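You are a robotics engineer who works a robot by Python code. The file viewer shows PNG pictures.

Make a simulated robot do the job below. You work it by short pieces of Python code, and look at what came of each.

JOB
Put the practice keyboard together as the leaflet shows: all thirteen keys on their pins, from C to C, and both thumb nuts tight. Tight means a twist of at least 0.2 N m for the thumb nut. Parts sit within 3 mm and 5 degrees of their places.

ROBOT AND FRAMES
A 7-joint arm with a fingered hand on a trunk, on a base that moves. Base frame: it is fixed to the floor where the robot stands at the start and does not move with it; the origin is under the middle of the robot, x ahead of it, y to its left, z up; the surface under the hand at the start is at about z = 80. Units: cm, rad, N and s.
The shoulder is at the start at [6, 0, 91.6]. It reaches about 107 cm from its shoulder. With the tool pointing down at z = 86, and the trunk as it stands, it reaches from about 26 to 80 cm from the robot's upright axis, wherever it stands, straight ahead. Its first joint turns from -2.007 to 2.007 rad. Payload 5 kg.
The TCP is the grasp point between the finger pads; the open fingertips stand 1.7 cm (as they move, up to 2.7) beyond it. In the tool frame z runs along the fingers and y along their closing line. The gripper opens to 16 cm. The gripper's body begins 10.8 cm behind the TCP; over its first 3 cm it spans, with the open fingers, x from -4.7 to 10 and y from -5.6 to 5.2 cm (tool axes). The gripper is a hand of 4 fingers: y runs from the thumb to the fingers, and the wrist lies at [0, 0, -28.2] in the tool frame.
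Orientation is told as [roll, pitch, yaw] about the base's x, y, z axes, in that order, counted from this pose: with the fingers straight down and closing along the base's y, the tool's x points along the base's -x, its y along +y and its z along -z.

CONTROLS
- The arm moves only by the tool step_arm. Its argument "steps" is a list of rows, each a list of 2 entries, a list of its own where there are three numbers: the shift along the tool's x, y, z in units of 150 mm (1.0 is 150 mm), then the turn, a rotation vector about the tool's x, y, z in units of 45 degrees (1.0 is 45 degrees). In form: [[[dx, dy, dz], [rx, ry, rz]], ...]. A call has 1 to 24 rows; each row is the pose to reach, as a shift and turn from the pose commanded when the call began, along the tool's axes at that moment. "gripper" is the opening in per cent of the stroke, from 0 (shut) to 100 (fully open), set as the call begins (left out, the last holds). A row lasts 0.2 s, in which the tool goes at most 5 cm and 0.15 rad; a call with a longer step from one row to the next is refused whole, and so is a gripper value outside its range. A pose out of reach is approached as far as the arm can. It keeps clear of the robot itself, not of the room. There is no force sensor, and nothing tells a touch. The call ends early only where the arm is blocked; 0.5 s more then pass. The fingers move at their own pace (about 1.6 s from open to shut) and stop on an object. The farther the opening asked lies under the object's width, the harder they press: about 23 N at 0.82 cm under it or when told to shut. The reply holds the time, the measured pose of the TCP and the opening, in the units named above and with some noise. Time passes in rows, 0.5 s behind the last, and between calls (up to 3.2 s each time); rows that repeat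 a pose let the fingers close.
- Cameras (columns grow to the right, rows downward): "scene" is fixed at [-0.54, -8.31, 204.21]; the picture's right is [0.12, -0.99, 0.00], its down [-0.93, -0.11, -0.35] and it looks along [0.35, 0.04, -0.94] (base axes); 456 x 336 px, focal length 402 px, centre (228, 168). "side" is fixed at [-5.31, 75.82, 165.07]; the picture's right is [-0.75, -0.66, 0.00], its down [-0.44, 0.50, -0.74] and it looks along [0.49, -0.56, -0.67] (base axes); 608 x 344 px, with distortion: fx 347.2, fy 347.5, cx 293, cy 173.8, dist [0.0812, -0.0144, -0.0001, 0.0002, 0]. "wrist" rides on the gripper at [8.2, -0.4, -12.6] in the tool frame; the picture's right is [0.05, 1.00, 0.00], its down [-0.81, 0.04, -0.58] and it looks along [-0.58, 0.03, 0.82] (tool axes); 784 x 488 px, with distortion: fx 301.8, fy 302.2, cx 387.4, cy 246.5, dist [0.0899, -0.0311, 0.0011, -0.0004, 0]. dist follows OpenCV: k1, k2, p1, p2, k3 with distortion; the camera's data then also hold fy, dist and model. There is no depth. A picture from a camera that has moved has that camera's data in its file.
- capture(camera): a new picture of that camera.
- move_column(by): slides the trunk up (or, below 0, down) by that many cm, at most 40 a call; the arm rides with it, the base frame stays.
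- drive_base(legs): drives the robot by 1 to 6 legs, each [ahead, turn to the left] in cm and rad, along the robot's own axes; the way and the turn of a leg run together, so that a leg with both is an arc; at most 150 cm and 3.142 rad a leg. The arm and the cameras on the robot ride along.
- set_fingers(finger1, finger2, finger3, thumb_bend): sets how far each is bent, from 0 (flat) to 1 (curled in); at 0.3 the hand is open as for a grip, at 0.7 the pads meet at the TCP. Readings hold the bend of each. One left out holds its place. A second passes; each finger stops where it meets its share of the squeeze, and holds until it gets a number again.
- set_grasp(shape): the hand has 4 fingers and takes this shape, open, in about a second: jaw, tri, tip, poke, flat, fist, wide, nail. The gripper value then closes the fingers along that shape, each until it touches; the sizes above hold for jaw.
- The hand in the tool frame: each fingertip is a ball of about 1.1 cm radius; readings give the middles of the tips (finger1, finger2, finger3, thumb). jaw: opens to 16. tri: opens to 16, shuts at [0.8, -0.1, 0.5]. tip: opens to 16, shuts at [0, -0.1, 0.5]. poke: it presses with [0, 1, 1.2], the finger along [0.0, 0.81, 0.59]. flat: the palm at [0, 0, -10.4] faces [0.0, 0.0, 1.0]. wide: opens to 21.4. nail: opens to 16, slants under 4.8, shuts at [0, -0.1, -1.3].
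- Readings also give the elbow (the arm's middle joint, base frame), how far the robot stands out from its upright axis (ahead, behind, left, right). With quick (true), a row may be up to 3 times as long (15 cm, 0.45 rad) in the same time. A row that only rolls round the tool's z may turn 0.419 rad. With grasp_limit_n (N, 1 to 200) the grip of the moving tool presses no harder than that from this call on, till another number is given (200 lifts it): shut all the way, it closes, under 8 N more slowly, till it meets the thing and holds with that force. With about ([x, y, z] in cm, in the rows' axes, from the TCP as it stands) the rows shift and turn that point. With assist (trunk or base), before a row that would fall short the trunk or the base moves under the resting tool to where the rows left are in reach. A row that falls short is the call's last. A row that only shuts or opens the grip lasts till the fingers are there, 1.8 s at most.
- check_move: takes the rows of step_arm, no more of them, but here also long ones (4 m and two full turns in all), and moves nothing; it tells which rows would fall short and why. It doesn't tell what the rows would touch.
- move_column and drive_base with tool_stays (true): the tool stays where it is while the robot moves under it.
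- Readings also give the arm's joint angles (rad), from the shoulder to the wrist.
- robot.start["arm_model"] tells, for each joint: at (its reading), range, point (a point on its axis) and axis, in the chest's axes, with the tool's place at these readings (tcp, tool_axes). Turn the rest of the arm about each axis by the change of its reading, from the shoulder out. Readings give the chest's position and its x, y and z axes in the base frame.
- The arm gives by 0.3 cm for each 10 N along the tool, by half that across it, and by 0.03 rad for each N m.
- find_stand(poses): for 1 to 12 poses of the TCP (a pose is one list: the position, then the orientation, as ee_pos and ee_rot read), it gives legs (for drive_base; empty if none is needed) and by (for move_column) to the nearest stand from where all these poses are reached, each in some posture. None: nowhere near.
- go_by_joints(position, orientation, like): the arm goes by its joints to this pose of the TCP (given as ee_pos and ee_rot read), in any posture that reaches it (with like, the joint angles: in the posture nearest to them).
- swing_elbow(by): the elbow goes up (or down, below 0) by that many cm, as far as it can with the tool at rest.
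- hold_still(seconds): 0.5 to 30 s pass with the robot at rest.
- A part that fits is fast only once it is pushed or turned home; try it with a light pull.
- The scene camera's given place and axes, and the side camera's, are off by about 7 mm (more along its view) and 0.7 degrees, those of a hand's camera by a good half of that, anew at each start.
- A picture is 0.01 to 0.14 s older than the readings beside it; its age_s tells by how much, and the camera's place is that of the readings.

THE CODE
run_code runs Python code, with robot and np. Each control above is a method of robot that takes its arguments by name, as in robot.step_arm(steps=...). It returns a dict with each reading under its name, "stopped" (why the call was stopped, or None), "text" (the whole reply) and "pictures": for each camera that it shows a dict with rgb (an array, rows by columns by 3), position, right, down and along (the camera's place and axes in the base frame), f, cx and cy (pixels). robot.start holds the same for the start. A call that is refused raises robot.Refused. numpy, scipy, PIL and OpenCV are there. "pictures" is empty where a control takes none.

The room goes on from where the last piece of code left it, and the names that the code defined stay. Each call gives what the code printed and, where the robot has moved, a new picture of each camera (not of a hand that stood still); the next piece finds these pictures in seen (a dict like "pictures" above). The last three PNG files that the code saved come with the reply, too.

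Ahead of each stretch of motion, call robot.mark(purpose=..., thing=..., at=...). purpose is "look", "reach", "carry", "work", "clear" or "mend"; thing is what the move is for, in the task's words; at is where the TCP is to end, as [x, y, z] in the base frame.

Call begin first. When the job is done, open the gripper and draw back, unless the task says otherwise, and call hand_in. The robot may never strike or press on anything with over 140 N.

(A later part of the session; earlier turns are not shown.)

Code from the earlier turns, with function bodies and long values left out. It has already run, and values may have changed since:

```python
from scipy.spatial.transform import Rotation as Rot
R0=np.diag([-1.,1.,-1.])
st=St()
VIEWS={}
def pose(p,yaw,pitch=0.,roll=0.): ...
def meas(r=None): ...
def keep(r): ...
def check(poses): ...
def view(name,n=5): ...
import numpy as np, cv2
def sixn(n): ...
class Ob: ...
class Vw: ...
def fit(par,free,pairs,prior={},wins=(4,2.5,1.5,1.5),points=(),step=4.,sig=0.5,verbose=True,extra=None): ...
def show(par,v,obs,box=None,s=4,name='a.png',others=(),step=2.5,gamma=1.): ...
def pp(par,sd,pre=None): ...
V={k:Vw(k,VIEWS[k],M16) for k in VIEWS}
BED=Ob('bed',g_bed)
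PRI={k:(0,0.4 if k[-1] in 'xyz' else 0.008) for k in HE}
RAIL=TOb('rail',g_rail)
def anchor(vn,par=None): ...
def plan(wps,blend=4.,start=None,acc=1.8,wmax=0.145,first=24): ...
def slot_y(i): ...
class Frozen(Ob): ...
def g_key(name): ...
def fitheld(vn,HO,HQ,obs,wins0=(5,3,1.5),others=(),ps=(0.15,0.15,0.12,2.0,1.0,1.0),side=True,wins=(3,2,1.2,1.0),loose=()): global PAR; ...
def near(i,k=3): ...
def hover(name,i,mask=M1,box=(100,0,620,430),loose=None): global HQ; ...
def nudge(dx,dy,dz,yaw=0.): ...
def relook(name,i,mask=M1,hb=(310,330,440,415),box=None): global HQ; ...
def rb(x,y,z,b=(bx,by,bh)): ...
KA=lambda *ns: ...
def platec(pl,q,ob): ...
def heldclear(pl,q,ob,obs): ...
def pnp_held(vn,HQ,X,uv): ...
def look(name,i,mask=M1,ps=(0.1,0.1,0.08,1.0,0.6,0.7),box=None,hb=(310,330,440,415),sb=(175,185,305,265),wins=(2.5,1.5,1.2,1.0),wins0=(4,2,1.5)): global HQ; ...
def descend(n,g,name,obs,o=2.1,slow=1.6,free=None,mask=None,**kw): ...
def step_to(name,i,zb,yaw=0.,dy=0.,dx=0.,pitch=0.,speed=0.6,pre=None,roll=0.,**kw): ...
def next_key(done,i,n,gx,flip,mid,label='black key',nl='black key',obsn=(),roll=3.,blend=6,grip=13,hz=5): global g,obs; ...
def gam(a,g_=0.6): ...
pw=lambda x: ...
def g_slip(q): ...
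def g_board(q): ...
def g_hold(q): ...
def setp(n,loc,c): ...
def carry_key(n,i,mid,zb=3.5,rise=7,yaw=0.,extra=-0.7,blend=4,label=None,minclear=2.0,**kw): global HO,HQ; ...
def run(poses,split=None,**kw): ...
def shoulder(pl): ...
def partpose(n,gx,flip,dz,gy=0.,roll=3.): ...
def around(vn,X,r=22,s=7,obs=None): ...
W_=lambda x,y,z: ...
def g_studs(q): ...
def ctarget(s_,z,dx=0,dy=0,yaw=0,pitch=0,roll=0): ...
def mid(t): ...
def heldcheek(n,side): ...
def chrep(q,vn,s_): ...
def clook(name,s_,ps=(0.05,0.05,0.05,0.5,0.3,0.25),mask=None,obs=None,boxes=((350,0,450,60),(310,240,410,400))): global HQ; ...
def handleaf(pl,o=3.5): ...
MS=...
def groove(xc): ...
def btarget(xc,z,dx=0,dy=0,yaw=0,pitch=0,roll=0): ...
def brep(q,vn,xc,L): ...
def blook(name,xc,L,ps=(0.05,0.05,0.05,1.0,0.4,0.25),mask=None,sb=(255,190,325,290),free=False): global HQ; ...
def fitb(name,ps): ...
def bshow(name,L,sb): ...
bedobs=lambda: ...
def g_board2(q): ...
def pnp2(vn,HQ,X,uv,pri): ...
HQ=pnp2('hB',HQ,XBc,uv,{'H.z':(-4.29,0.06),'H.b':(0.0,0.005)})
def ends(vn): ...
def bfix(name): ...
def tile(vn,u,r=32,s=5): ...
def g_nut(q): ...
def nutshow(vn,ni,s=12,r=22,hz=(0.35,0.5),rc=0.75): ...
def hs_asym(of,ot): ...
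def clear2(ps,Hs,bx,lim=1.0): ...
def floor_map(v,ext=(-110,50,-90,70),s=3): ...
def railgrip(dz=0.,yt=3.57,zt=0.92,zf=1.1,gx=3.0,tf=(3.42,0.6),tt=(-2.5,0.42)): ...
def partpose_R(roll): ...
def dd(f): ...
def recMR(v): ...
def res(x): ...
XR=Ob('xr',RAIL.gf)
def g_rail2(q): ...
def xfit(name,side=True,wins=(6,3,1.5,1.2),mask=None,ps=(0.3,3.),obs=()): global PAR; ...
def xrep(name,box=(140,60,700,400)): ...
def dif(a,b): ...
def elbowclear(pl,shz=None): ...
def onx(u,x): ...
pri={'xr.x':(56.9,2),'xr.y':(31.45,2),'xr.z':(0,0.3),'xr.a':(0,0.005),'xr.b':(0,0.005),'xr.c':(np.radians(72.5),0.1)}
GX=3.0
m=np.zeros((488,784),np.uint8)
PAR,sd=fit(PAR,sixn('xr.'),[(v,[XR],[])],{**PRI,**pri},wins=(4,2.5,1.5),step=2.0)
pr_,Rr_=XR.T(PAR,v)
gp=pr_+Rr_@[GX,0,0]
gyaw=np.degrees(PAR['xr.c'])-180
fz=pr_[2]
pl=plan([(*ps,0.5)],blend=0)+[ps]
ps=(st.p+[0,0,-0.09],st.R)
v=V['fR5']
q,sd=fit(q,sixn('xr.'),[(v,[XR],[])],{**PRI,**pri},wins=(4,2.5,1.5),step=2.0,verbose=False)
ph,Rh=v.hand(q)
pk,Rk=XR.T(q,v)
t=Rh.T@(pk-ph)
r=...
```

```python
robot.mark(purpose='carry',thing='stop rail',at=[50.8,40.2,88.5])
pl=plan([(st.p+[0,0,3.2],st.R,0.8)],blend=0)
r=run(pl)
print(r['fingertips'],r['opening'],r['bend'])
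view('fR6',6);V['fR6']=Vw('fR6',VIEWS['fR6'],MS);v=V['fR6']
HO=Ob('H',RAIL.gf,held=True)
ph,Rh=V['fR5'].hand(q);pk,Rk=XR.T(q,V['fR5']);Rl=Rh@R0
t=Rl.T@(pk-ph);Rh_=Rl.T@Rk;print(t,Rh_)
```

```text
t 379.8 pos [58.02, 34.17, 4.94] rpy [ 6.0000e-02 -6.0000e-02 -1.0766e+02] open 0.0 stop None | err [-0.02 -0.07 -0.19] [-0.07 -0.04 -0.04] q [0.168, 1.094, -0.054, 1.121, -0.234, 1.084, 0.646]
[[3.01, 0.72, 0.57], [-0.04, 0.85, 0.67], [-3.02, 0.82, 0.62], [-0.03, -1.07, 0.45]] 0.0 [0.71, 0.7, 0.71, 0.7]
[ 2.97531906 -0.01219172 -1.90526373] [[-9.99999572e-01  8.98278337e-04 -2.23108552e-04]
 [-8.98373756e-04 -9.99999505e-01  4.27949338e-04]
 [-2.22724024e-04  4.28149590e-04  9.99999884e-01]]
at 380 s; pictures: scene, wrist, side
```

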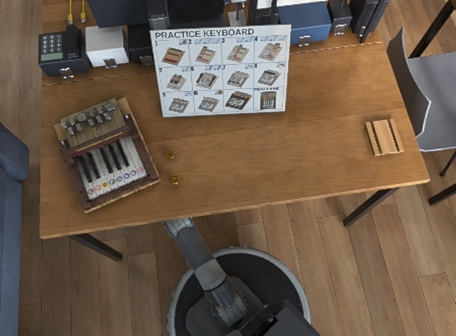

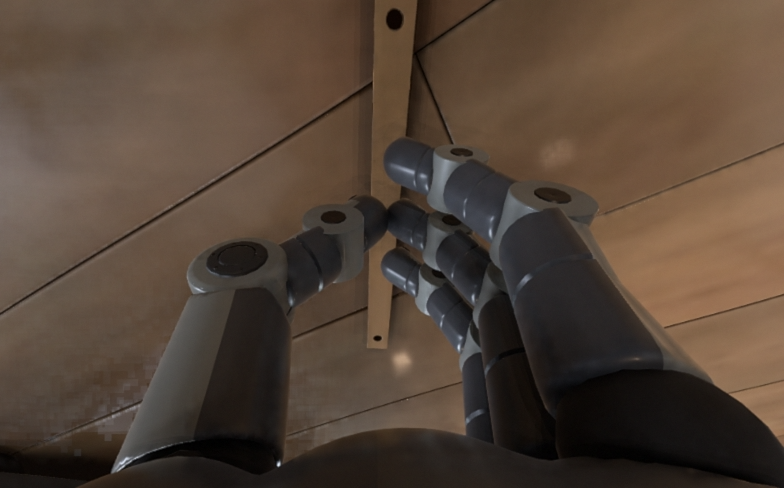

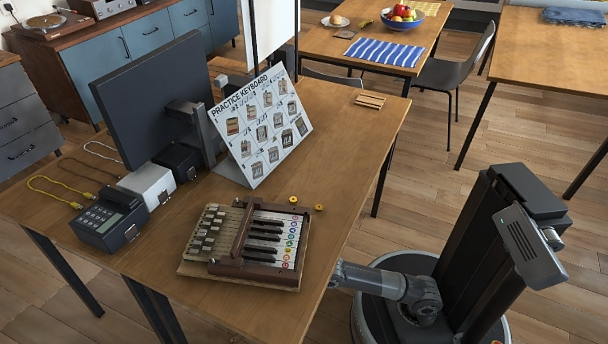

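```python
v=V['fR6']
PAR,sd=fit(PAR,sixn('xr.'),[(v,[XR],[])],{**PRI,**pri},wins=(4,2.5,1.5),step=2.0);pp(PAR,sd,'xr.')
anchor('fR6')
pr_,Rr_=XR.T(PAR,v); gyaw=np.degrees(PAR['xr.c'])-180; fz=pr_[2]
robot.mark(purpose='mend',thing='stop rail',at=[float(pr_[0]),float(pr_[1]),0.2])
r=robot.set_grasp(shape='nail');keep(r)
pl=plan([(*pose([pr_[0],pr_[1],4.0],gyaw),0.6),(*pose([pr_[0],pr_[1],fz+1.0],gyaw),0.6)],blend=0.8)
print(len(pl))
r=run(pl,gripper=18,grasp_limit_n=200)
print(r['fingertips'],r['opening'])
```

```text
fR6/xr n=264 med 0.12 in0.5 0.95;
xr.x=57.090(0.005) xr.y=31.398(0.004) xr.z=0.053(0.027) xr.a=-0.033(0.284) xr.b=-0.144(0.137) xr.c=72.460(0.018)
anchor shift [-0.013 -0.052 -0.123] rot [-0.   -0.04 -0.08]
10
t 383.2 pos [57.14, 31.49, 1.07] rpy [ 6.0000e-02 -6.0000e-02 -1.0766e+02] open 3.08 stop None | err [0.05 0.09 0.02] [-0.07 -0.04 -0.12] q [0.192, 1.101, -0.047, 1.227, -0.194, 0.951, 0.661]
[[3.09, 12.53, -1.43], [-0.07, 2.53, -1.07], [-3.05, 12.41, -1.39], [-0.04, -2.94, -1.47]] 3.08
at 383 s; pictures: scene, wrist, side
```

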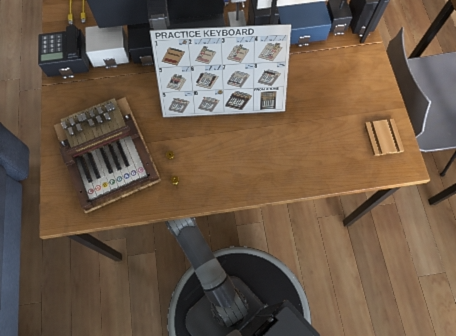

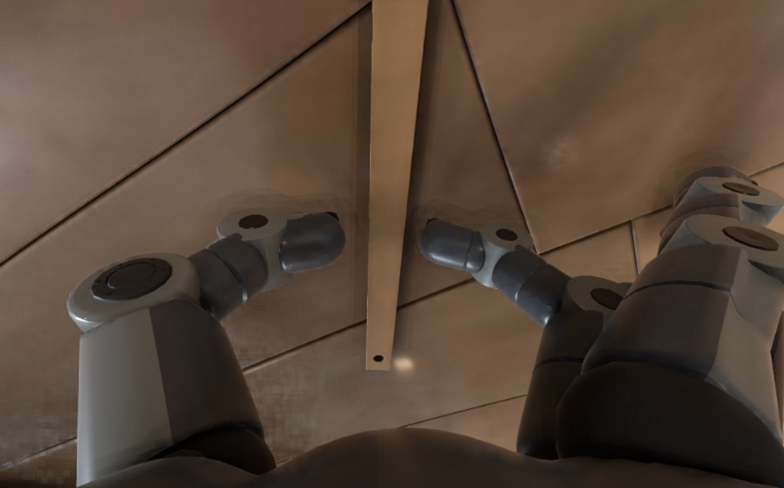

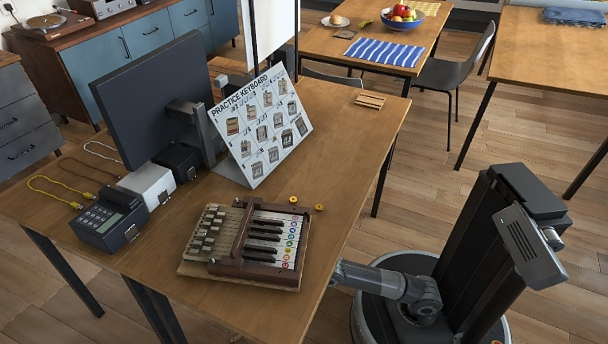

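```python
MN=[[(70,488),(62,295),(130,245),(215,232),(218,205),(290,205),(335,205),(352,225),(348,262),(290,285),(240,325),(255,400),(275,488)],[(510,488),(535,335),(480,290),(410,258),(410,210),(520,215),(600,265),(660,205),(690,160),(784,160),(784,488)],MS[2]]
def railfit(name,n=6,mask=MN,box=(310,0,480,400),zs=0.3,free=None):
    global q
    view(name,n);V[name]=Vw(name,VIEWS[name],mask);v=V[name]
    q=dict(PAR);pr2={k:(PAR[k],s_) for k,s_ in zip(sixn('xr.'),(1,1,zs,0.005,0.005,0.05))}
    q,sd=fit(q,sixn('xr.'),[(v,[XR],[])],{**PRI,**pr2},wins=(4,2.5,1.5),step=2.0,verbose=False);pp(q,sd,'xr.')
    ph,Rh=v.hand(q);pk,Rk=XR.T(q,v);t=Rh.T@(pk-ph);print('rail in tool',t.round(3),'hand',ph.round(3))
    show(q,v,[XR],box,3,'a.png');return t
t=railfit('fN1')
ps=(st.p+[0,0,-(t[2]+0.12)],st.R)
pl=plan([(*ps,0.4)],blend=0)
r=run(pl);print(r['fingertips'],r['opening'],r['bend'])
t=railfit('fN2')
```

```text
xr.x=57.131(0.017) xr.y=31.346(0.055) xr.z=0.043(0.021) xr.a=-0.019(0.281) xr.b=-0.139(0.158) xr.c=72.470(0.015)
rail in tool [-0.101  0.014  1.076] hand [57.149 31.448  1.12 ]
t 384.3 pos [57.1, 31.54, -0.22] rpy [ 6.0000e-02 -6.0000e-02 -1.0766e+02] open 2.98 stop None | err [ 0.01  0.14 -0.08] [-0.07 -0.04 -0.12] q [0.192, 1.124, -0.047, 1.213, -0.188, 0.939, 0.663]
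[[3.0, 12.45, -1.39], [0.04, 2.47, -1.17], [-3.05, 12.41, -1.39], [0.06, -2.66, -1.38]] 2.98 [0.01, 0.68, 0.02, 0.53]
xr.x=57.198(0.017) xr.y=31.502(0.053) xr.z=-0.021(0.017) xr.a=-0.014(0.282) xr.b=0.015(0.142) xr.c=72.434(0.014)
rail in tool [-0.053 -0.026 -0.089] hand [57.239 31.544 -0.109]
at 384 s; pictures: scene, wrist, side, a.png
```

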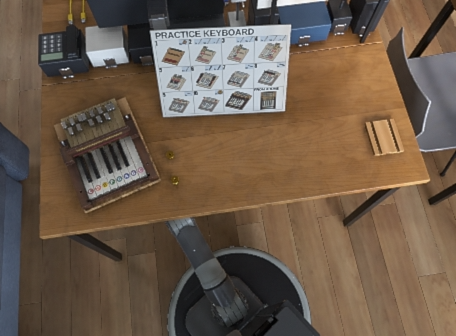

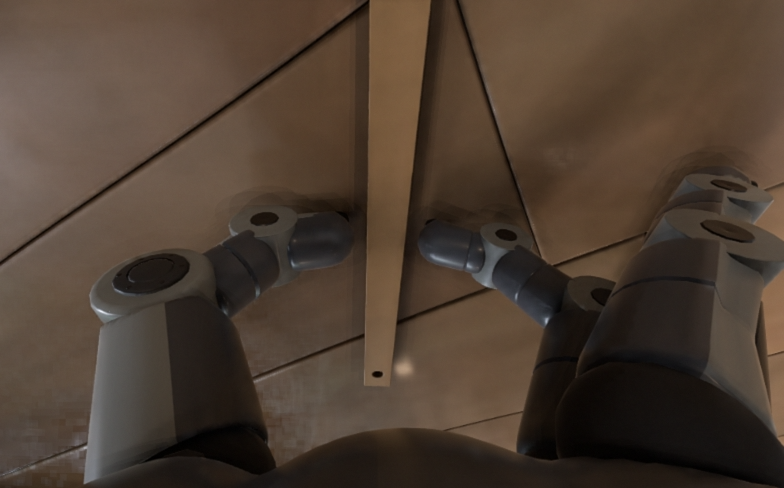

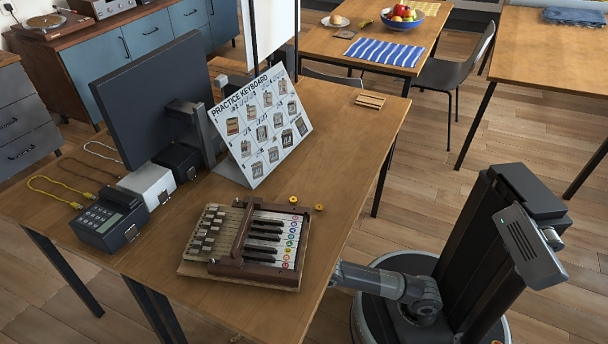

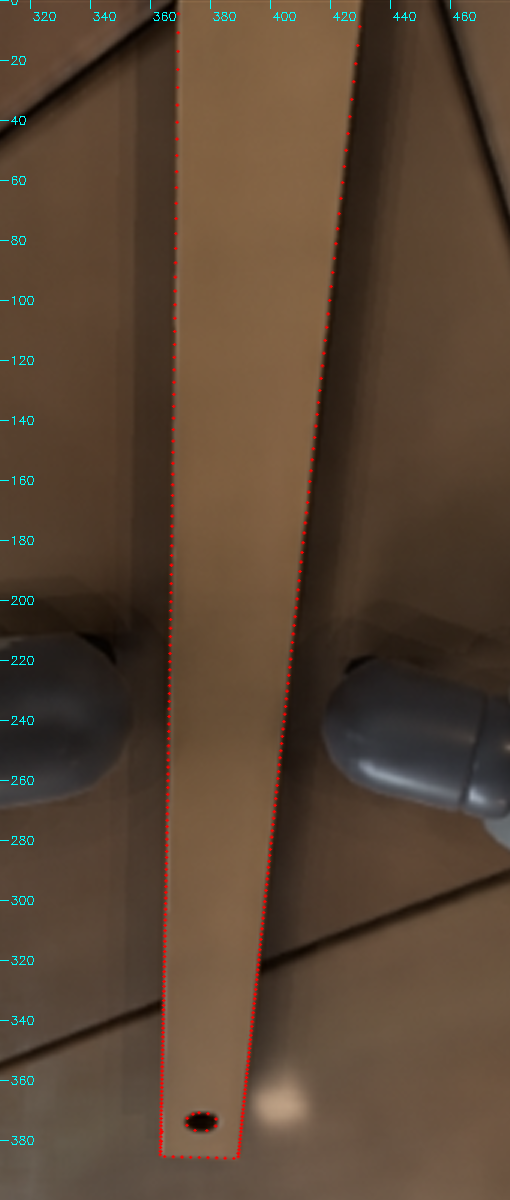

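```python
ps=(st.p+[0,0,-0.24],st.R)
r=run([ps]);print(r['fingertips'],r['opening'],r['bend'])
t=railfit('fN3',box=(200,150,560,330))
```

```text
t 384.9 pos [57.09, 31.55, -0.26] rpy [  -0.11    0.11 -107.54] open 3.02 stop None | err [-0.    0.15  0.12] [ 0.14  0.07 -0.  ] q [0.194, 1.126, -0.045, 1.213, -0.187, 0.937, 0.661]
[[3.0, 12.45, -1.39], [0.04, 2.47, -1.17], [-3.05, 12.41, -1.39], [0.06, -2.66, -1.38]] 3.02 [0.01, 0.68, 0.02, 0.53]
xr.x=57.179(0.017) xr.y=31.494(0.054) xr.z=-0.007(0.017) xr.a=-0.017(0.282) xr.b=-0.023(0.143) xr.c=72.467(0.014)
rail in tool [-0.075 -0.03  -0.15 ] hand [57.231 31.557 -0.157]
at 385 s; pictures: scene, wrist, side, a.png
```

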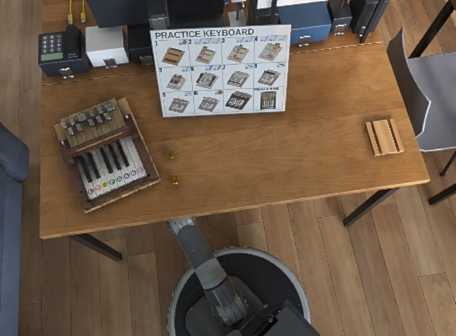

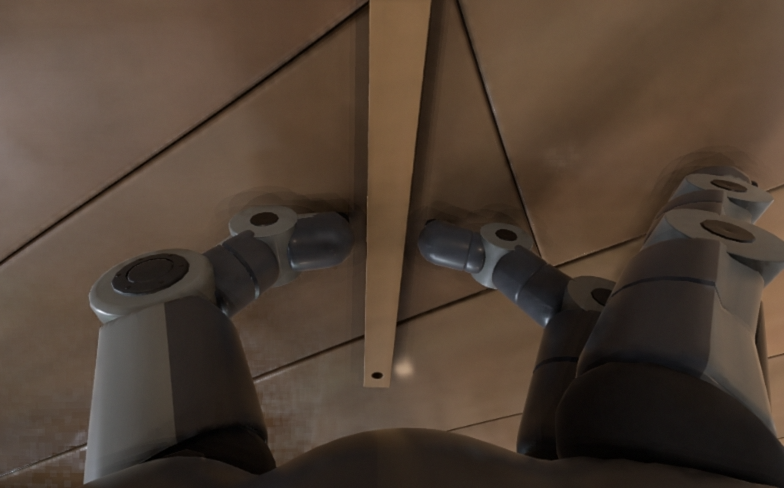

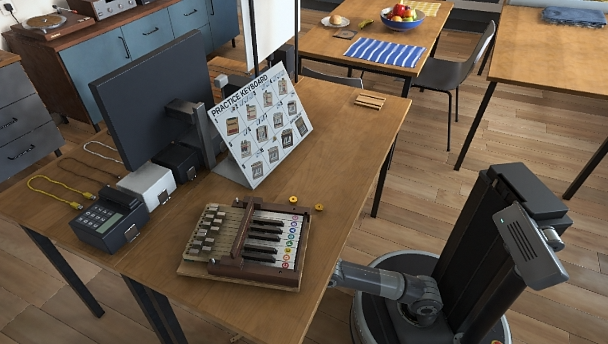

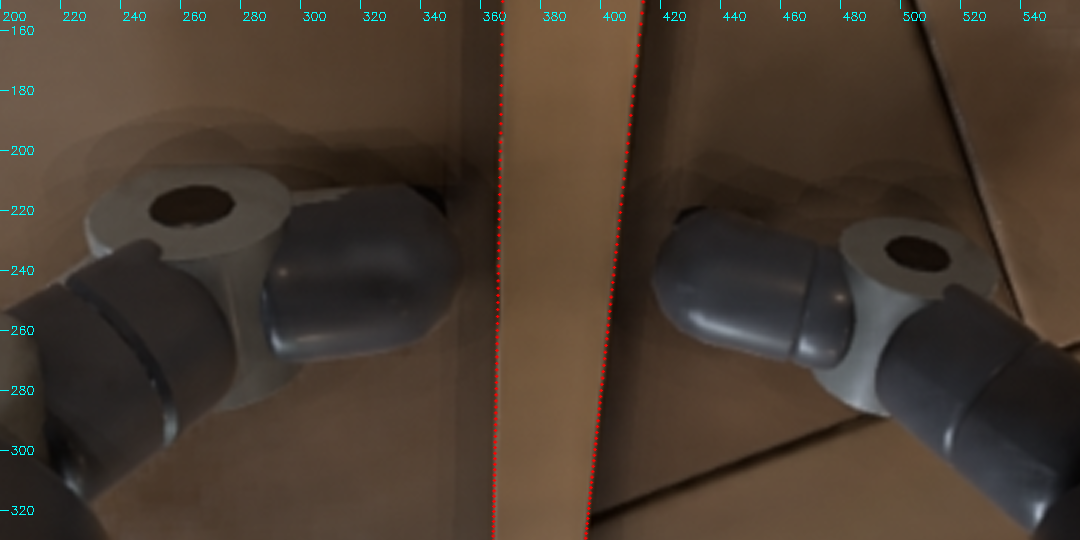

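```python
r=run([(st.p,st.R)],gripper=0,grasp_limit_n=5);print(r['fingertips'],r['opening'],r['bend'])
MN2=[[(70,488),(80,295),(130,245),(225,232),(230,200),(300,200),(355,200),(374,225),(370,262),(300,290),(255,325),(270,400),(285,488)],[(500,488),(520,335),(465,295),(396,262),(396,210),(510,210),(600,265),(660,205),(690,160),(784,160),(784,488)],MS[2]]
t=railfit('fN4',box=(200,150,560,330),mask=MN2)
```

```text
t 385.6 pos [57.12, 31.52, -0.13] rpy [  -0.11    0.11 -107.54] open 1.86 stop None | err [0.03 0.12 0.25] [ 0.14  0.07 -0.  ] q [0.192, 1.126, -0.045, 1.213, -0.187, 0.937, 0.663]
[[3.01, 12.5, -1.55], [-0.07, 1.84, -1.22], [-3.05, 12.41, -1.39], [-0.01, -2.33, -1.33]] 1.86 [0.01, 0.72, 0.02, 0.56]
xr.x=57.189(0.018) xr.y=31.433(0.056) xr.z=0.048(0.018) xr.a=-0.017(0.281) xr.b=-0.057(0.143) xr.c=72.483(0.014)
rail in tool [-0.14  0.   -0.13] hand [57.231 31.567 -0.082]
at 386 s; pictures: scene, wrist, side, a.png
```

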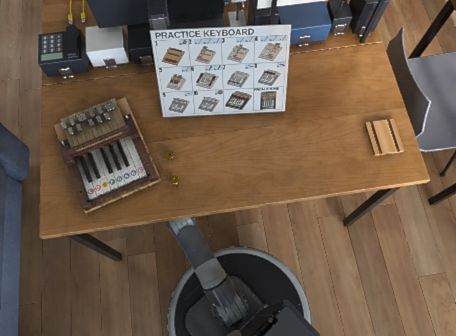

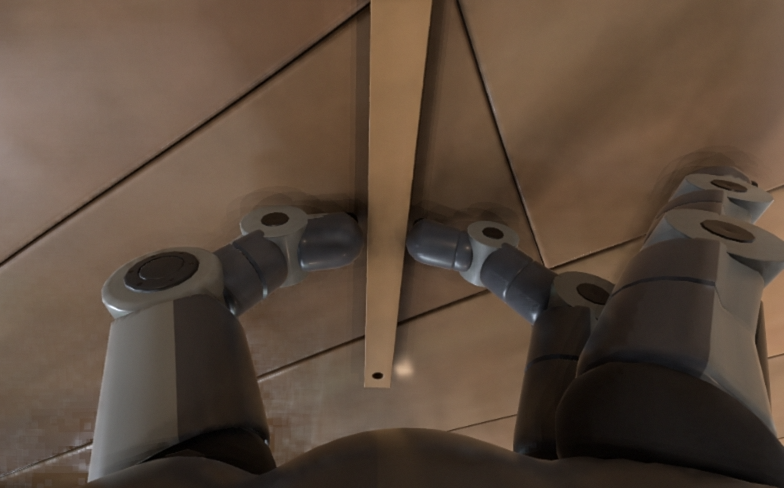

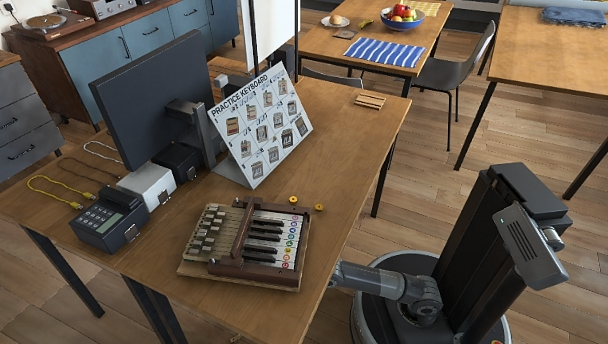

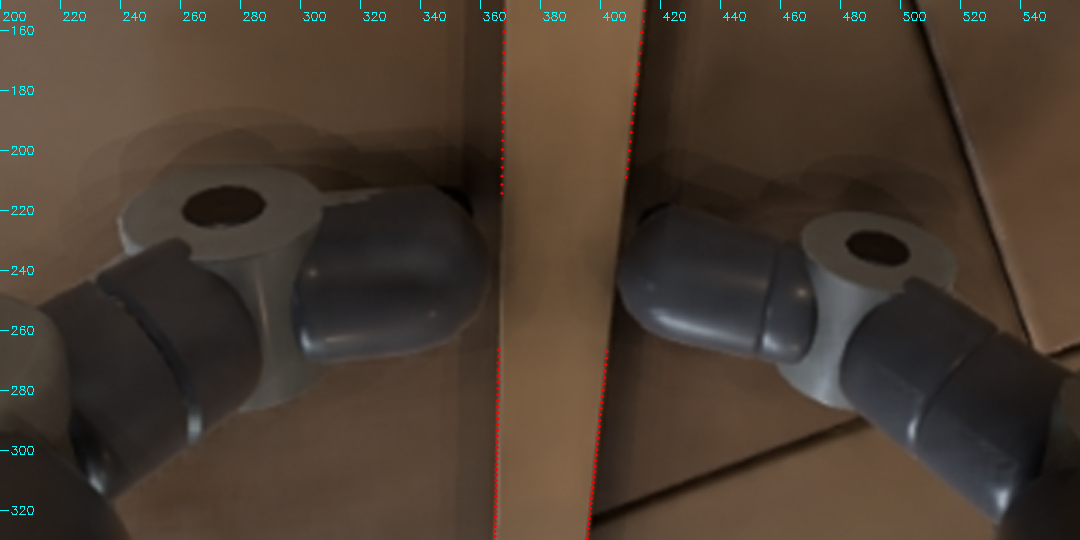

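```python
r=robot.hold_still(seconds=1.0);keep(r);print(r['ee_pos'],r['fingertips'],r['opening'],r['bend'])
t=railfit('fN5',box=(200,150,560,330),mask=MN2)
```

```text
[57.44, 31.4, -0.16] [[3.0, 11.78, -0.95], [-0.04, 1.52, -1.21], [-3.03, 11.71, -0.98], [0.07, -2.17, -1.46]] 1.4 [0.09, 0.73, 0.08, 0.56]
xr.x=57.203(0.018) xr.y=31.326(0.056) xr.z=-0.005(0.018) xr.a=-0.054(0.282) xr.b=-0.198(0.142) xr.c=72.406(0.014)
rail in tool [-0.189 -0.203 -0.173] hand [57.457 31.444 -0.175]
at 387 s; pictures: scene, wrist, side, a.png
```

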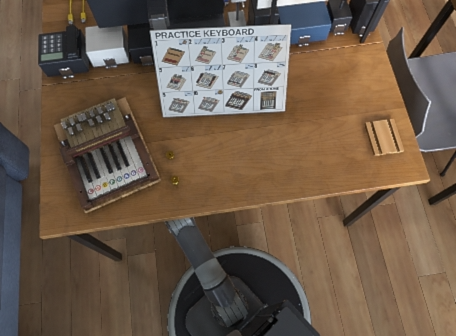

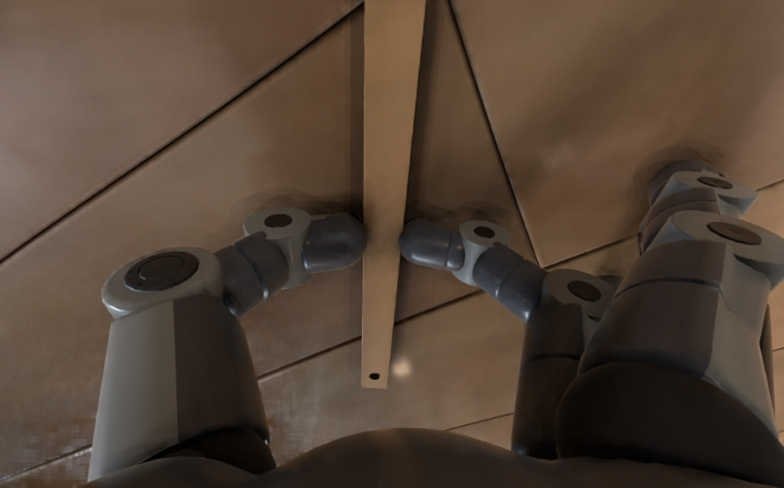

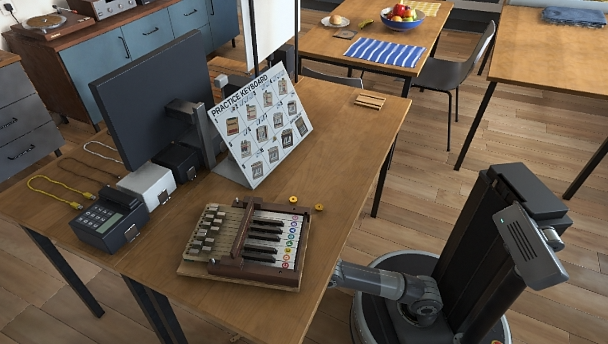

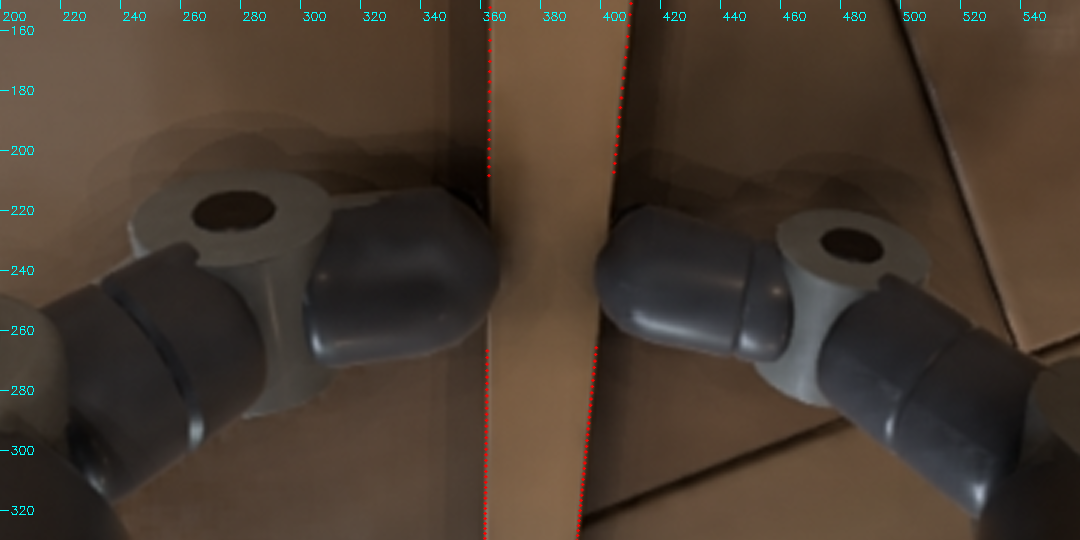

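```python
robot.mark(purpose='carry',thing='stop rail',at=[33.5,29.5,86.0])
pl=[(st.p+[0,0,z],st.R) for z in (0.3,0.8,1.5,2.3,3.0,3.3)]
r=run(pl)
print(r['fingertips'],r['opening'],r['bend'])
```

```text
t 388.2 pos [57.09, 31.46, 2.9] rpy [ 1.1000e-01 -6.0000e-02 -1.0766e+02] open 1.34 stop None | err [-0.    0.06 -0.02] [-0.09 -0.09 -0.12] q [0.188, 1.07, -0.054, 1.239, -0.195, 0.974, 0.651]
[[3.01, 10.01, 0.12], [-0.04, 1.52, -1.21], [-3.02, 10.16, 0.24], [0.07, -2.17, -1.46]] 1.34 [0.23, 0.73, 0.22, 0.56]
at 388 s; pictures: scene, wrist, side
```

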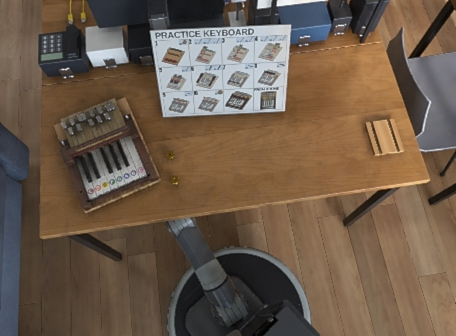

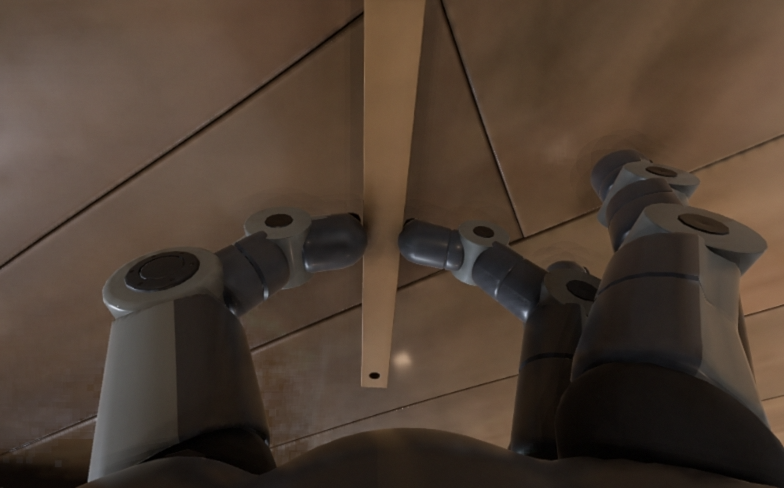

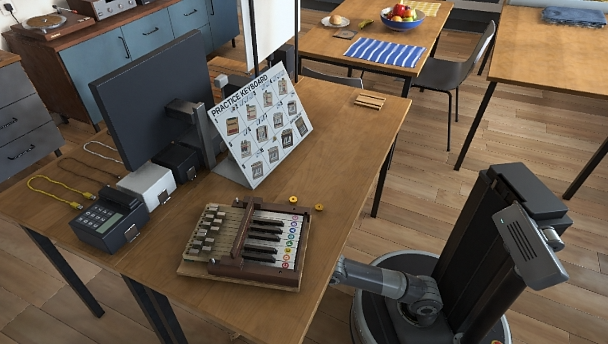

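```python
MN3=[MN2[0],[(480,488),(500,335),(465,295),(394,262),(394,210),(500,210),(540,140),(784,140),(784,488)],MS[2]]
def heldrail(name,mask=MN3,n=6,ps=(0.3,0.3,0.3,3.,3.,2.),box=(310,0,480,400),wins=(4,2.5,1.5),draw=True):
    global HQ
    view(name,n);V[name]=Vw(name,VIEWS[name],mask);v=V[name]
    q=dict(PAR);q.update({k:HQ[k] for k in sixn('H.')})
    pri={k:(HQ[k],s_ if k[-1] in 'xyz' else np.radians(s_)) for k,s_ in zip(sixn('H.'),ps)}
    q,sd=fit(q,sixn('H.'),[(v,[HO],[])],{**PRI,**pri},wins=wins,step=2.0,verbose=True);pp(q,sd,'H.');HQ=q
    if draw: show(q,v,[HO],box,3,'a.png')
HO=Ob('H',RAIL.gf,held=True)
HQ=dict(zip(sixn('H.'),[0.19,-0.2,0.17,0,0,0]))
heldrail('hR1',ps=(0.3,0.3,0.3,1.,3.,2.))
r=robot.hold_still(seconds=2.0);keep(r);print(r['ee_pos'],r['fingertips'],r['opening'],r['bend'])
heldrail('hR2',ps=(0.3,0.3,0.3,1.,3.,2.))
```

```text
hR1/H n=333 med 0.11 in0.5 1.00;
H.x=0.228(0.065) H.y=-0.199(0.012) H.z=0.104(0.020) H.a=0.323(0.789) H.b=0.082(0.157) H.c=0.046(0.014)
[57.11, 31.47, 2.9] [[3.01, 10.01, 0.12], [-0.04, 1.52, -1.21], [-3.02, 10.16, 0.24], [0.07, -2.17, -1.46]] 1.34 [0.23, 0.73, 0.22, 0.56]
  hR2/H n=333 med 0.12 in0.5 0.99;
H.x=0.266(0.069) H.y=-0.200(0.013) H.z=0.094(0.021) H.a=0.339(0.810) H.b=0.208(0.164) H.c=0.053(0.014)
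at 390 s; pictures: scene, wrist, side, a.png
```

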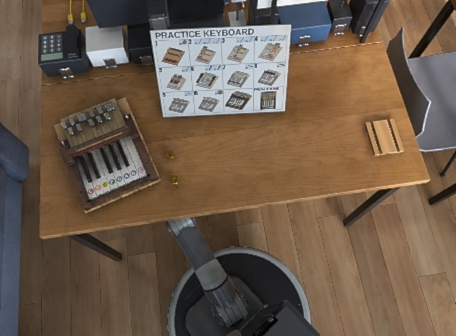

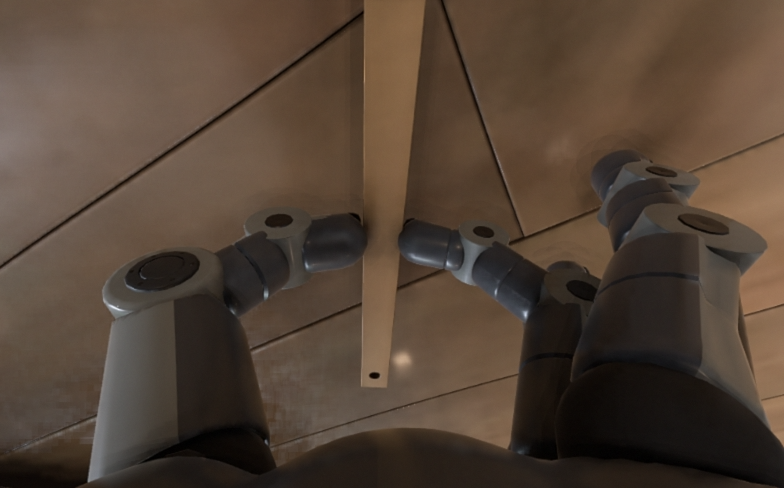

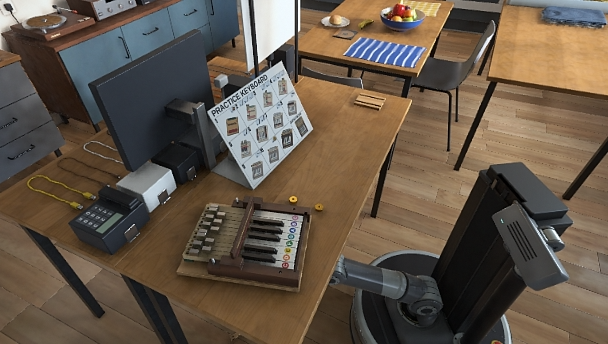

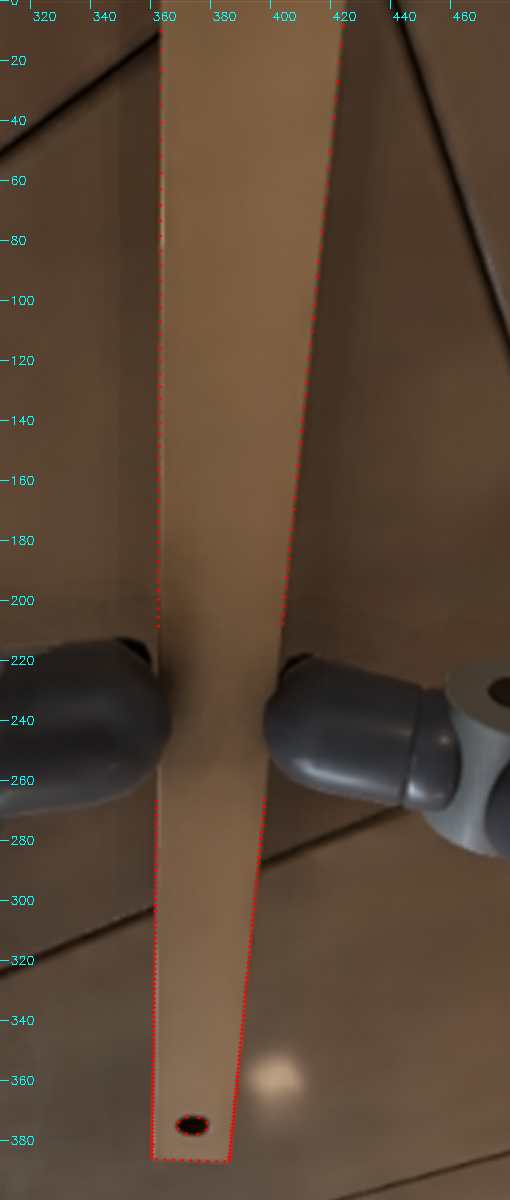

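```python
st.p,st.R=V['hR2'].hand(PAR)
wps=[(*pose([53,31.2,6.0],-114),2.5),pose([33,31,7.5],-165),pose([17,29,9],-193),pose([2.5,33.5,14.5],-200)]
pl=plan(wps,blend=5,acc=1.2,wmax=0.12);print(plan.split)
check(pl);elbowclear(pl)
d=[]
for p,R in pl:
    X=p+np.outer(np.linspace(-12.5,12.5,11),R[:,0]);X=np.vstack([X,p+R@[3,11,0],p+R@[-3,11,0],p+R@[0,-10,-5]])
    d.append((np.hypot(X[:,0]+1.05,X[:,1]+13.28).min(),np.hypot(X[:,0]-21,X[:,1]-48.5).min()))
print(np.min(d,0))
for o in bedobs():
    p,R=o.T(PAR);pb,Rb=BED.T(PAR);B=o.geo(PAR)[1];t=Rb.T@(p-pb)
    if o.name in('scL','scR','sk1','sk2','sC','bed') or not o.name.startswith('sk'): print(o.name,t.round(2),np.round(np.degrees(Rot.from_matrix(Rb.T@R).as_euler('xyz')),1),np.round(B,2).tolist() if len(B)<9 and o.name[:2]!='sw' else len(B))
```

```text
[20]
20 rows; check: every row is in reach
fingertips at the last pose, as now bent (base frame): [[1.9, 22.8, 14.4], [2.0, 31.8, 15.8], [-3.7, 24.7, 14.4], [3.2, 35.3, 16.0]]
elbow centre to table 9.6 TCP to leg 18.9 TCP to base axis 45.7
[34.77277959  9.12977042]
bed [0. 0. 0.] [0. 0. 0.] [[-19.73, -21.51, -2.94, 13.65, 4.07, -1.34], [-0.32, -18.1, -1.34, 0.32, 0.68, 0.0], [10.38, -18.1, -1.34, 12.87, 0.68, -0.1]]
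sC [-0.06  0.03  0.  ] [ 0.   0.  -0.4] [[-2.74, -0.64, 0.0, 12.77, 0.64, 1.76], [-12.51, -0.64, 0.0, -2.74, 0.64, 1.76], [-17.5, -1.64, 0.0, -12.51, 0.66, 1.76], [8.3, -0.6, 1.76, 10.68, 0.6, 3.32]]
sE [ 0.06 -5.46  0.  ] [ 0.   0.  -0.2] [[-2.74, -0.64, 0.0, 12.77, 0.64, 1.76], [-12.51, -0.64, 0.0, -2.74, 0.64, 1.76], [-17.5, -0.86, 0.0, -12.51, 1.44, 1.76], [8.3, -0.6, 1.76, 10.68, 0.6, 3.32]]
sD [ 0.06 -2.77  0.  ] [0.  0.  0.2] [[-2.74, -0.64, 0.0, 12.77, 0.64, 1.76], [-12.51, -0.64, 0.0, -2.74, 0.64, 1.76], [-17.5, -1.25, 0.0, -12.51, 1.05, 1.76], [8.3, -0.6, 1.76, 10.68, 0.6, 3.32]]
sF [ 0.07 -6.76  0.  ] [ 0.   0.  -0.3] [[-2.74, -0.64, 0.0, 12.77, 0.64, 1.76], [-12.51, -0.64, 0.0, -2.74, 0.64, 1.76], [-17.5, -1.83, 0.0, -12.51, 0.46, 1.76], [8.3, -0.6, 1.76, 10.68, 0.6, 3.32]]
sG [-0.01 -9.55  0.  ] [ 0.   0.  -0.1] [[-2.74, -0.64, 0.0, 12.77, 0.64, 1.76], [-12.51, -0.64, 0.0, -2.74, 0.64, 1.76], [-17.5, -1.44, 0.0, -12.51, 0.86, 1.76], [8.3, -0.6, 1.76, 10.68, 0.6, 3.32]]
sA [ -0.02 -12.34   0.  ] [ 0.   0.  -0.2] [[-2.74, -0.64, 0.0, 12.77, 0.64, 1.76], [-12.51, -0.64, 0.0, -2.74, 0.64, 1.76], [-17.5, -1.05, 0.0, -12.51, 1.25, 1.76], [8.3, -0.6, 1.76, 10.68, 0.6, 3.32]]
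sB [ -0.02 -15.1    0.  ] [0.  0.  0.1] [[-2.74, -0.64, 0.0, 12.77, 0.64, 1.76], [-12.51, -0.64, 0.0, -2.74, 0.64, 1.76], [-17.5, -0.66, 0.0, -12.51, 1.64, 1.76], [8.3, -0.6, 1.76, 10.68, 0.6, 3.32]]
sC2 [ -0.05 -16.46   0.  ] [ 0.  0. -0.] [[-2.74, -1.64, 0.0, 12.77, 0.66, 1.76], [-17.5, -1.64, 0.0, -2.74, 0.66, 1.76], [8.3, -0.6, 1.76, 10.68, 0.6, 3.32]]
sk2 [ -0.02 -13.76   0.  ] [0.  0.  0.1] [[-3.25, -0.64, 0.0, 12.77, 0.64, 1.76], [-12.34, -0.64, 0.0, -3.25, 0.64, 1.76], [-11.89, -0.5, 1.76, -3.38, 0.5, 2.88], [5.3, -0.6, 1.76, 7.68, 0.6, 3.32]]
sk1 [-0.02 -8.22  0.  ] [0.  0.  0.1] [[-3.25, -0.64, 0.0, 12.77, 0.64, 1.76], [-12.34, -0.64, 0.0, -3.25, 0.64, 1.76], [-11.89, -0.5, 1.76, -3.38, 0.5, 2.88], [5.3, -0.6, 1.76, 7.68, 0.6, 3.32]]
scR [  3.23 -19.56  -1.22] [ 0.   0.  -0.1] [[-22.59, -1.36, 0.0, -2.23, 0.58, 3.82], [-22.59, -1.36, 0.0, -21.94, 1.37, 3.82], [-21.02, -1.36, 0.0, -5.65, 1.37, 3.82], [-21.02, -1.36, 0.0, 1.57, 1.37, 3.31], [-7.77, -1.36, 0.0, -2.23, 0.58, 5.81], [-7.77, -1.36, 0.0, -5.65, 1.37, 5.81], [-4.71, -1.36, 0.0, -2.23, 1.37, 5.81]]
scL [ 3.23  2.1  -1.15] [-0.4 -0.  -0.1] [[-22.59, -0.58, 0.0, -2.23, 1.36, 3.82], [-22.59, -1.37, 0.0, -21.94, 1.36, 3.82], [-21.02, -1.37, 0.0, -5.65, 1.36, 3.82], [-21.02, -1.37, 0.0, 1.57, 1.36, 3.31], [-7.77, -0.58, 0.0, -2.23, 1.36, 5.81], [-7.77, -1.37, 0.0, -5.65, 1.36, 5.81], [-4.71, -1.37, 0.0, -2.23, 1.36, 5.81]]
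sslip [-18.21  -8.71  -1.25] [ 0.   0.  90.1] [[-10.16, -0.35, 0.0, 10.16, 0.35, 2.53]]
sboard [-1.8  -8.71  2.18] [ 0.   0.  90.2] [[-10.18, -0.36, 0.0, 10.18, 0.36, 4.73]]
at 390 s; pictures: scene, wrist, side
```

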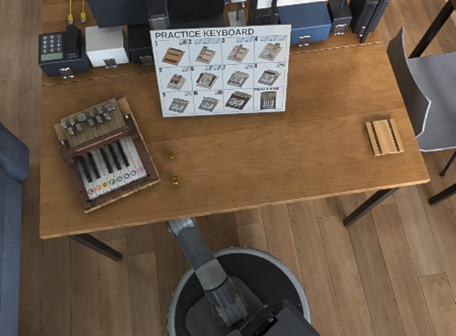

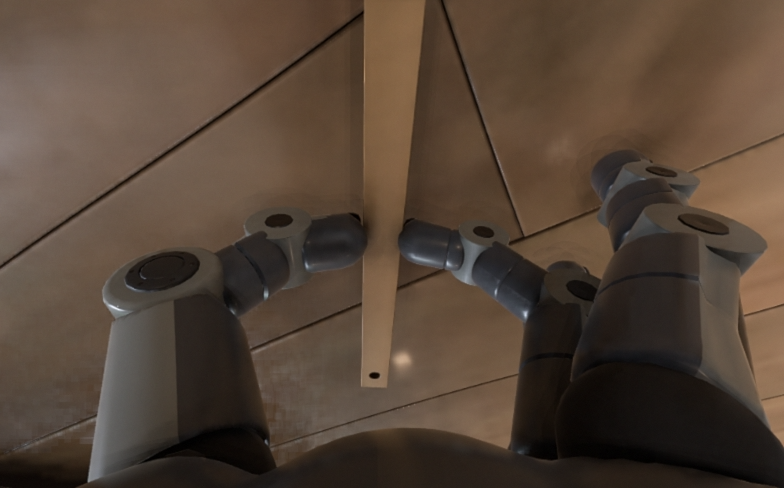

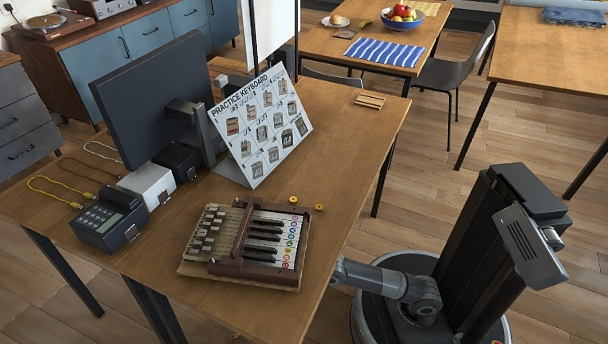

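```python
wps=[(*pose([53,31.4,6.0],-114),2.5),pose([33,31.5,7.5],-165),pose([17.5,31.3,9],-190),pose([1.5,35,14.5],-200)]
pl=plan(wps,blend=5,acc=1.0,wmax=0.11);print(plan.split)
d=[]
for p,R in pl:
    X=p+np.outer(np.linspace(-12.5,12.5,11),R[:,0]);X=np.vstack([X,p+R@[3,11,0],p+R@[-3,11,0],p+R@[0,-10.6,-5]])
    d.append((np.hypot(X[:,0]+1.05,X[:,1]+13.28).min(),np.hypot(np.maximum(abs(X[:,0]-21)-2,0),np.maximum(abs(X[:,1]-48.5)-1.5,0)).min()))
print(np.min(d,0));elbowclear(pl)
r=run(pl)
print(r['fingertips'],r['opening'],r['bend'])
heldrail('hR3',ps=(0.1,0.3,0.3,1.,3.,2.))
```

```text
[21]
[36.45122562  4.98542655]
elbow centre to table 9.7 TCP to leg 17.2 TCP to base axis 47.6
t 395.5 pos [1.41, 34.76, 14.64] rpy [  0.    -0.23 160.31] open 1.32 stop None | err [-0.09 -0.24  0.14] [0.08 0.22 0.31] q [-1.391, 0.513, -0.744, 2.161, 0.375, 0.777, 2.815]
[[3.01, 10.01, 0.12], [-0.04, 1.52, -1.21], [-3.02, 10.16, 0.24], [0.07, -2.17, -1.46]] 1.32 [0.23, 0.73, 0.22, 0.56]
  hR3/H n=318 med 0.19 in0.5 0.86;
H.x=0.239(0.066) H.y=-0.195(0.013) H.z=0.185(0.041) H.a=0.593(0.806) H.b=0.715(0.245) H.c=0.229(0.026)
at 396 s; pictures: scene, wrist, side, a.png
```

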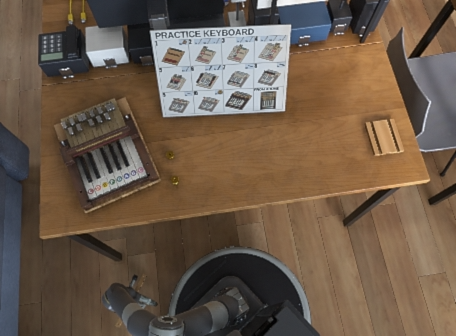

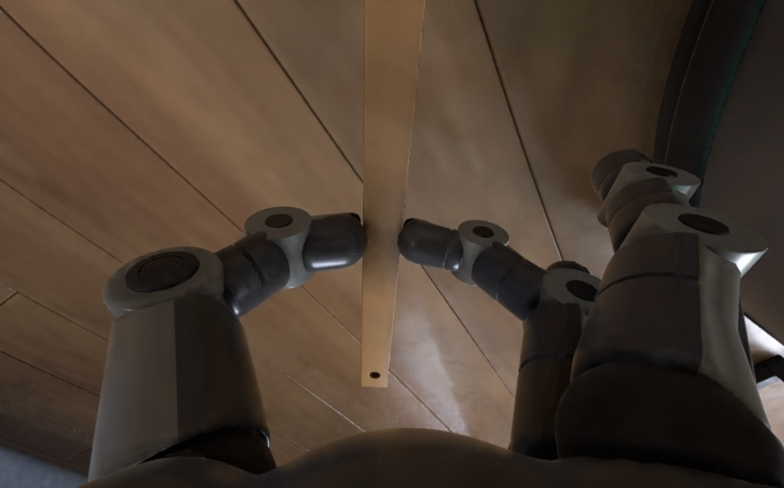

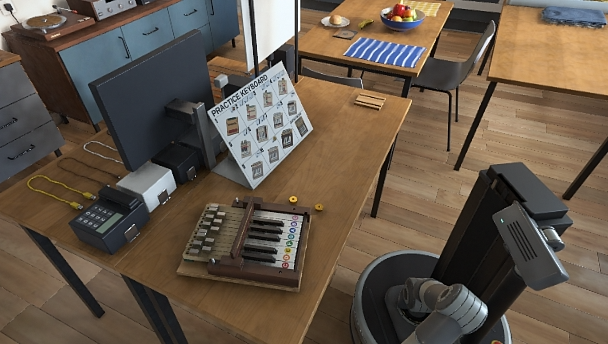

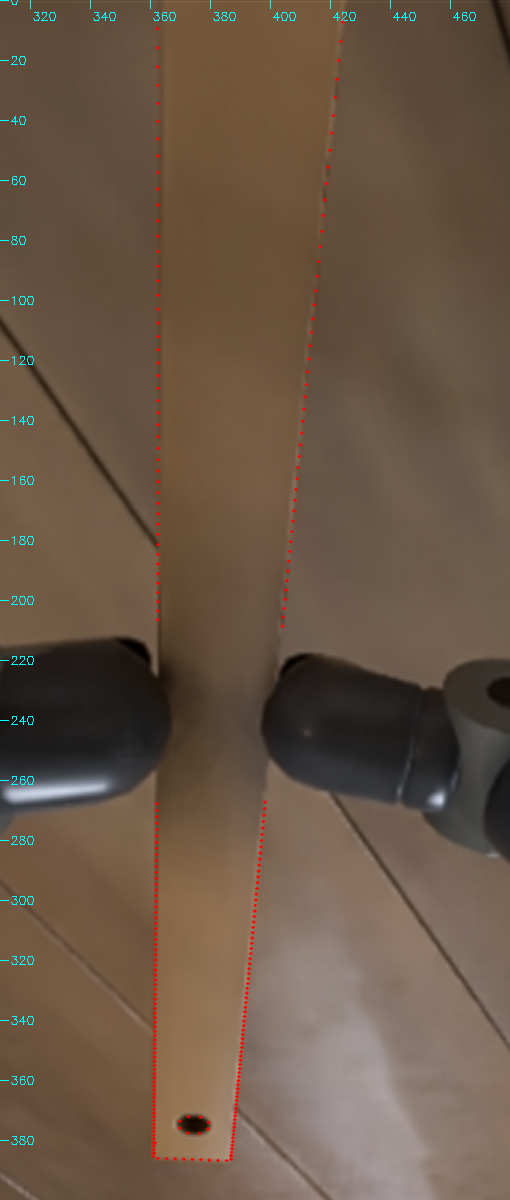

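```python
print(st.last['elbow'])
r=robot.move_column(by=36);keep(r);print(r['ee_pos'],r['opening'],r['elbow'],r['stopped'])
if r['opening']>1.2 and not r['stopped']:
    r=robot.move_column(by=36);keep(r);print(r['ee_pos'],r['opening'],r['elbow'],r['stopped'],r['chest position'])
st.p,st.R=meas(r)
heldrail('hR4',ps=(0.1,0.3,0.3,1.,3.,2.))
st.p,st.R=V['hR4'].hand(PAR)
```

```text
[-8.43, 9.42, 71.54]
[1.5, 34.69, 50.66] 1.32 [-8.64, 9.87, 107.73] None
[1.53, 34.88, 86.63] 0.01 [-8.63, 9.74, 143.21] None [-1.14, -13.32, 111.04]
  hR4/H n=29 med 0.57 in0.5 0.48;
H.x=0.238(0.099) H.y=-0.217(0.025) H.z=0.106(0.126) H.a=0.593(0.998) H.b=-0.380(0.727) H.c=-0.092(0.153)
at 405 s; pictures: scene, wrist, side, a.png
```

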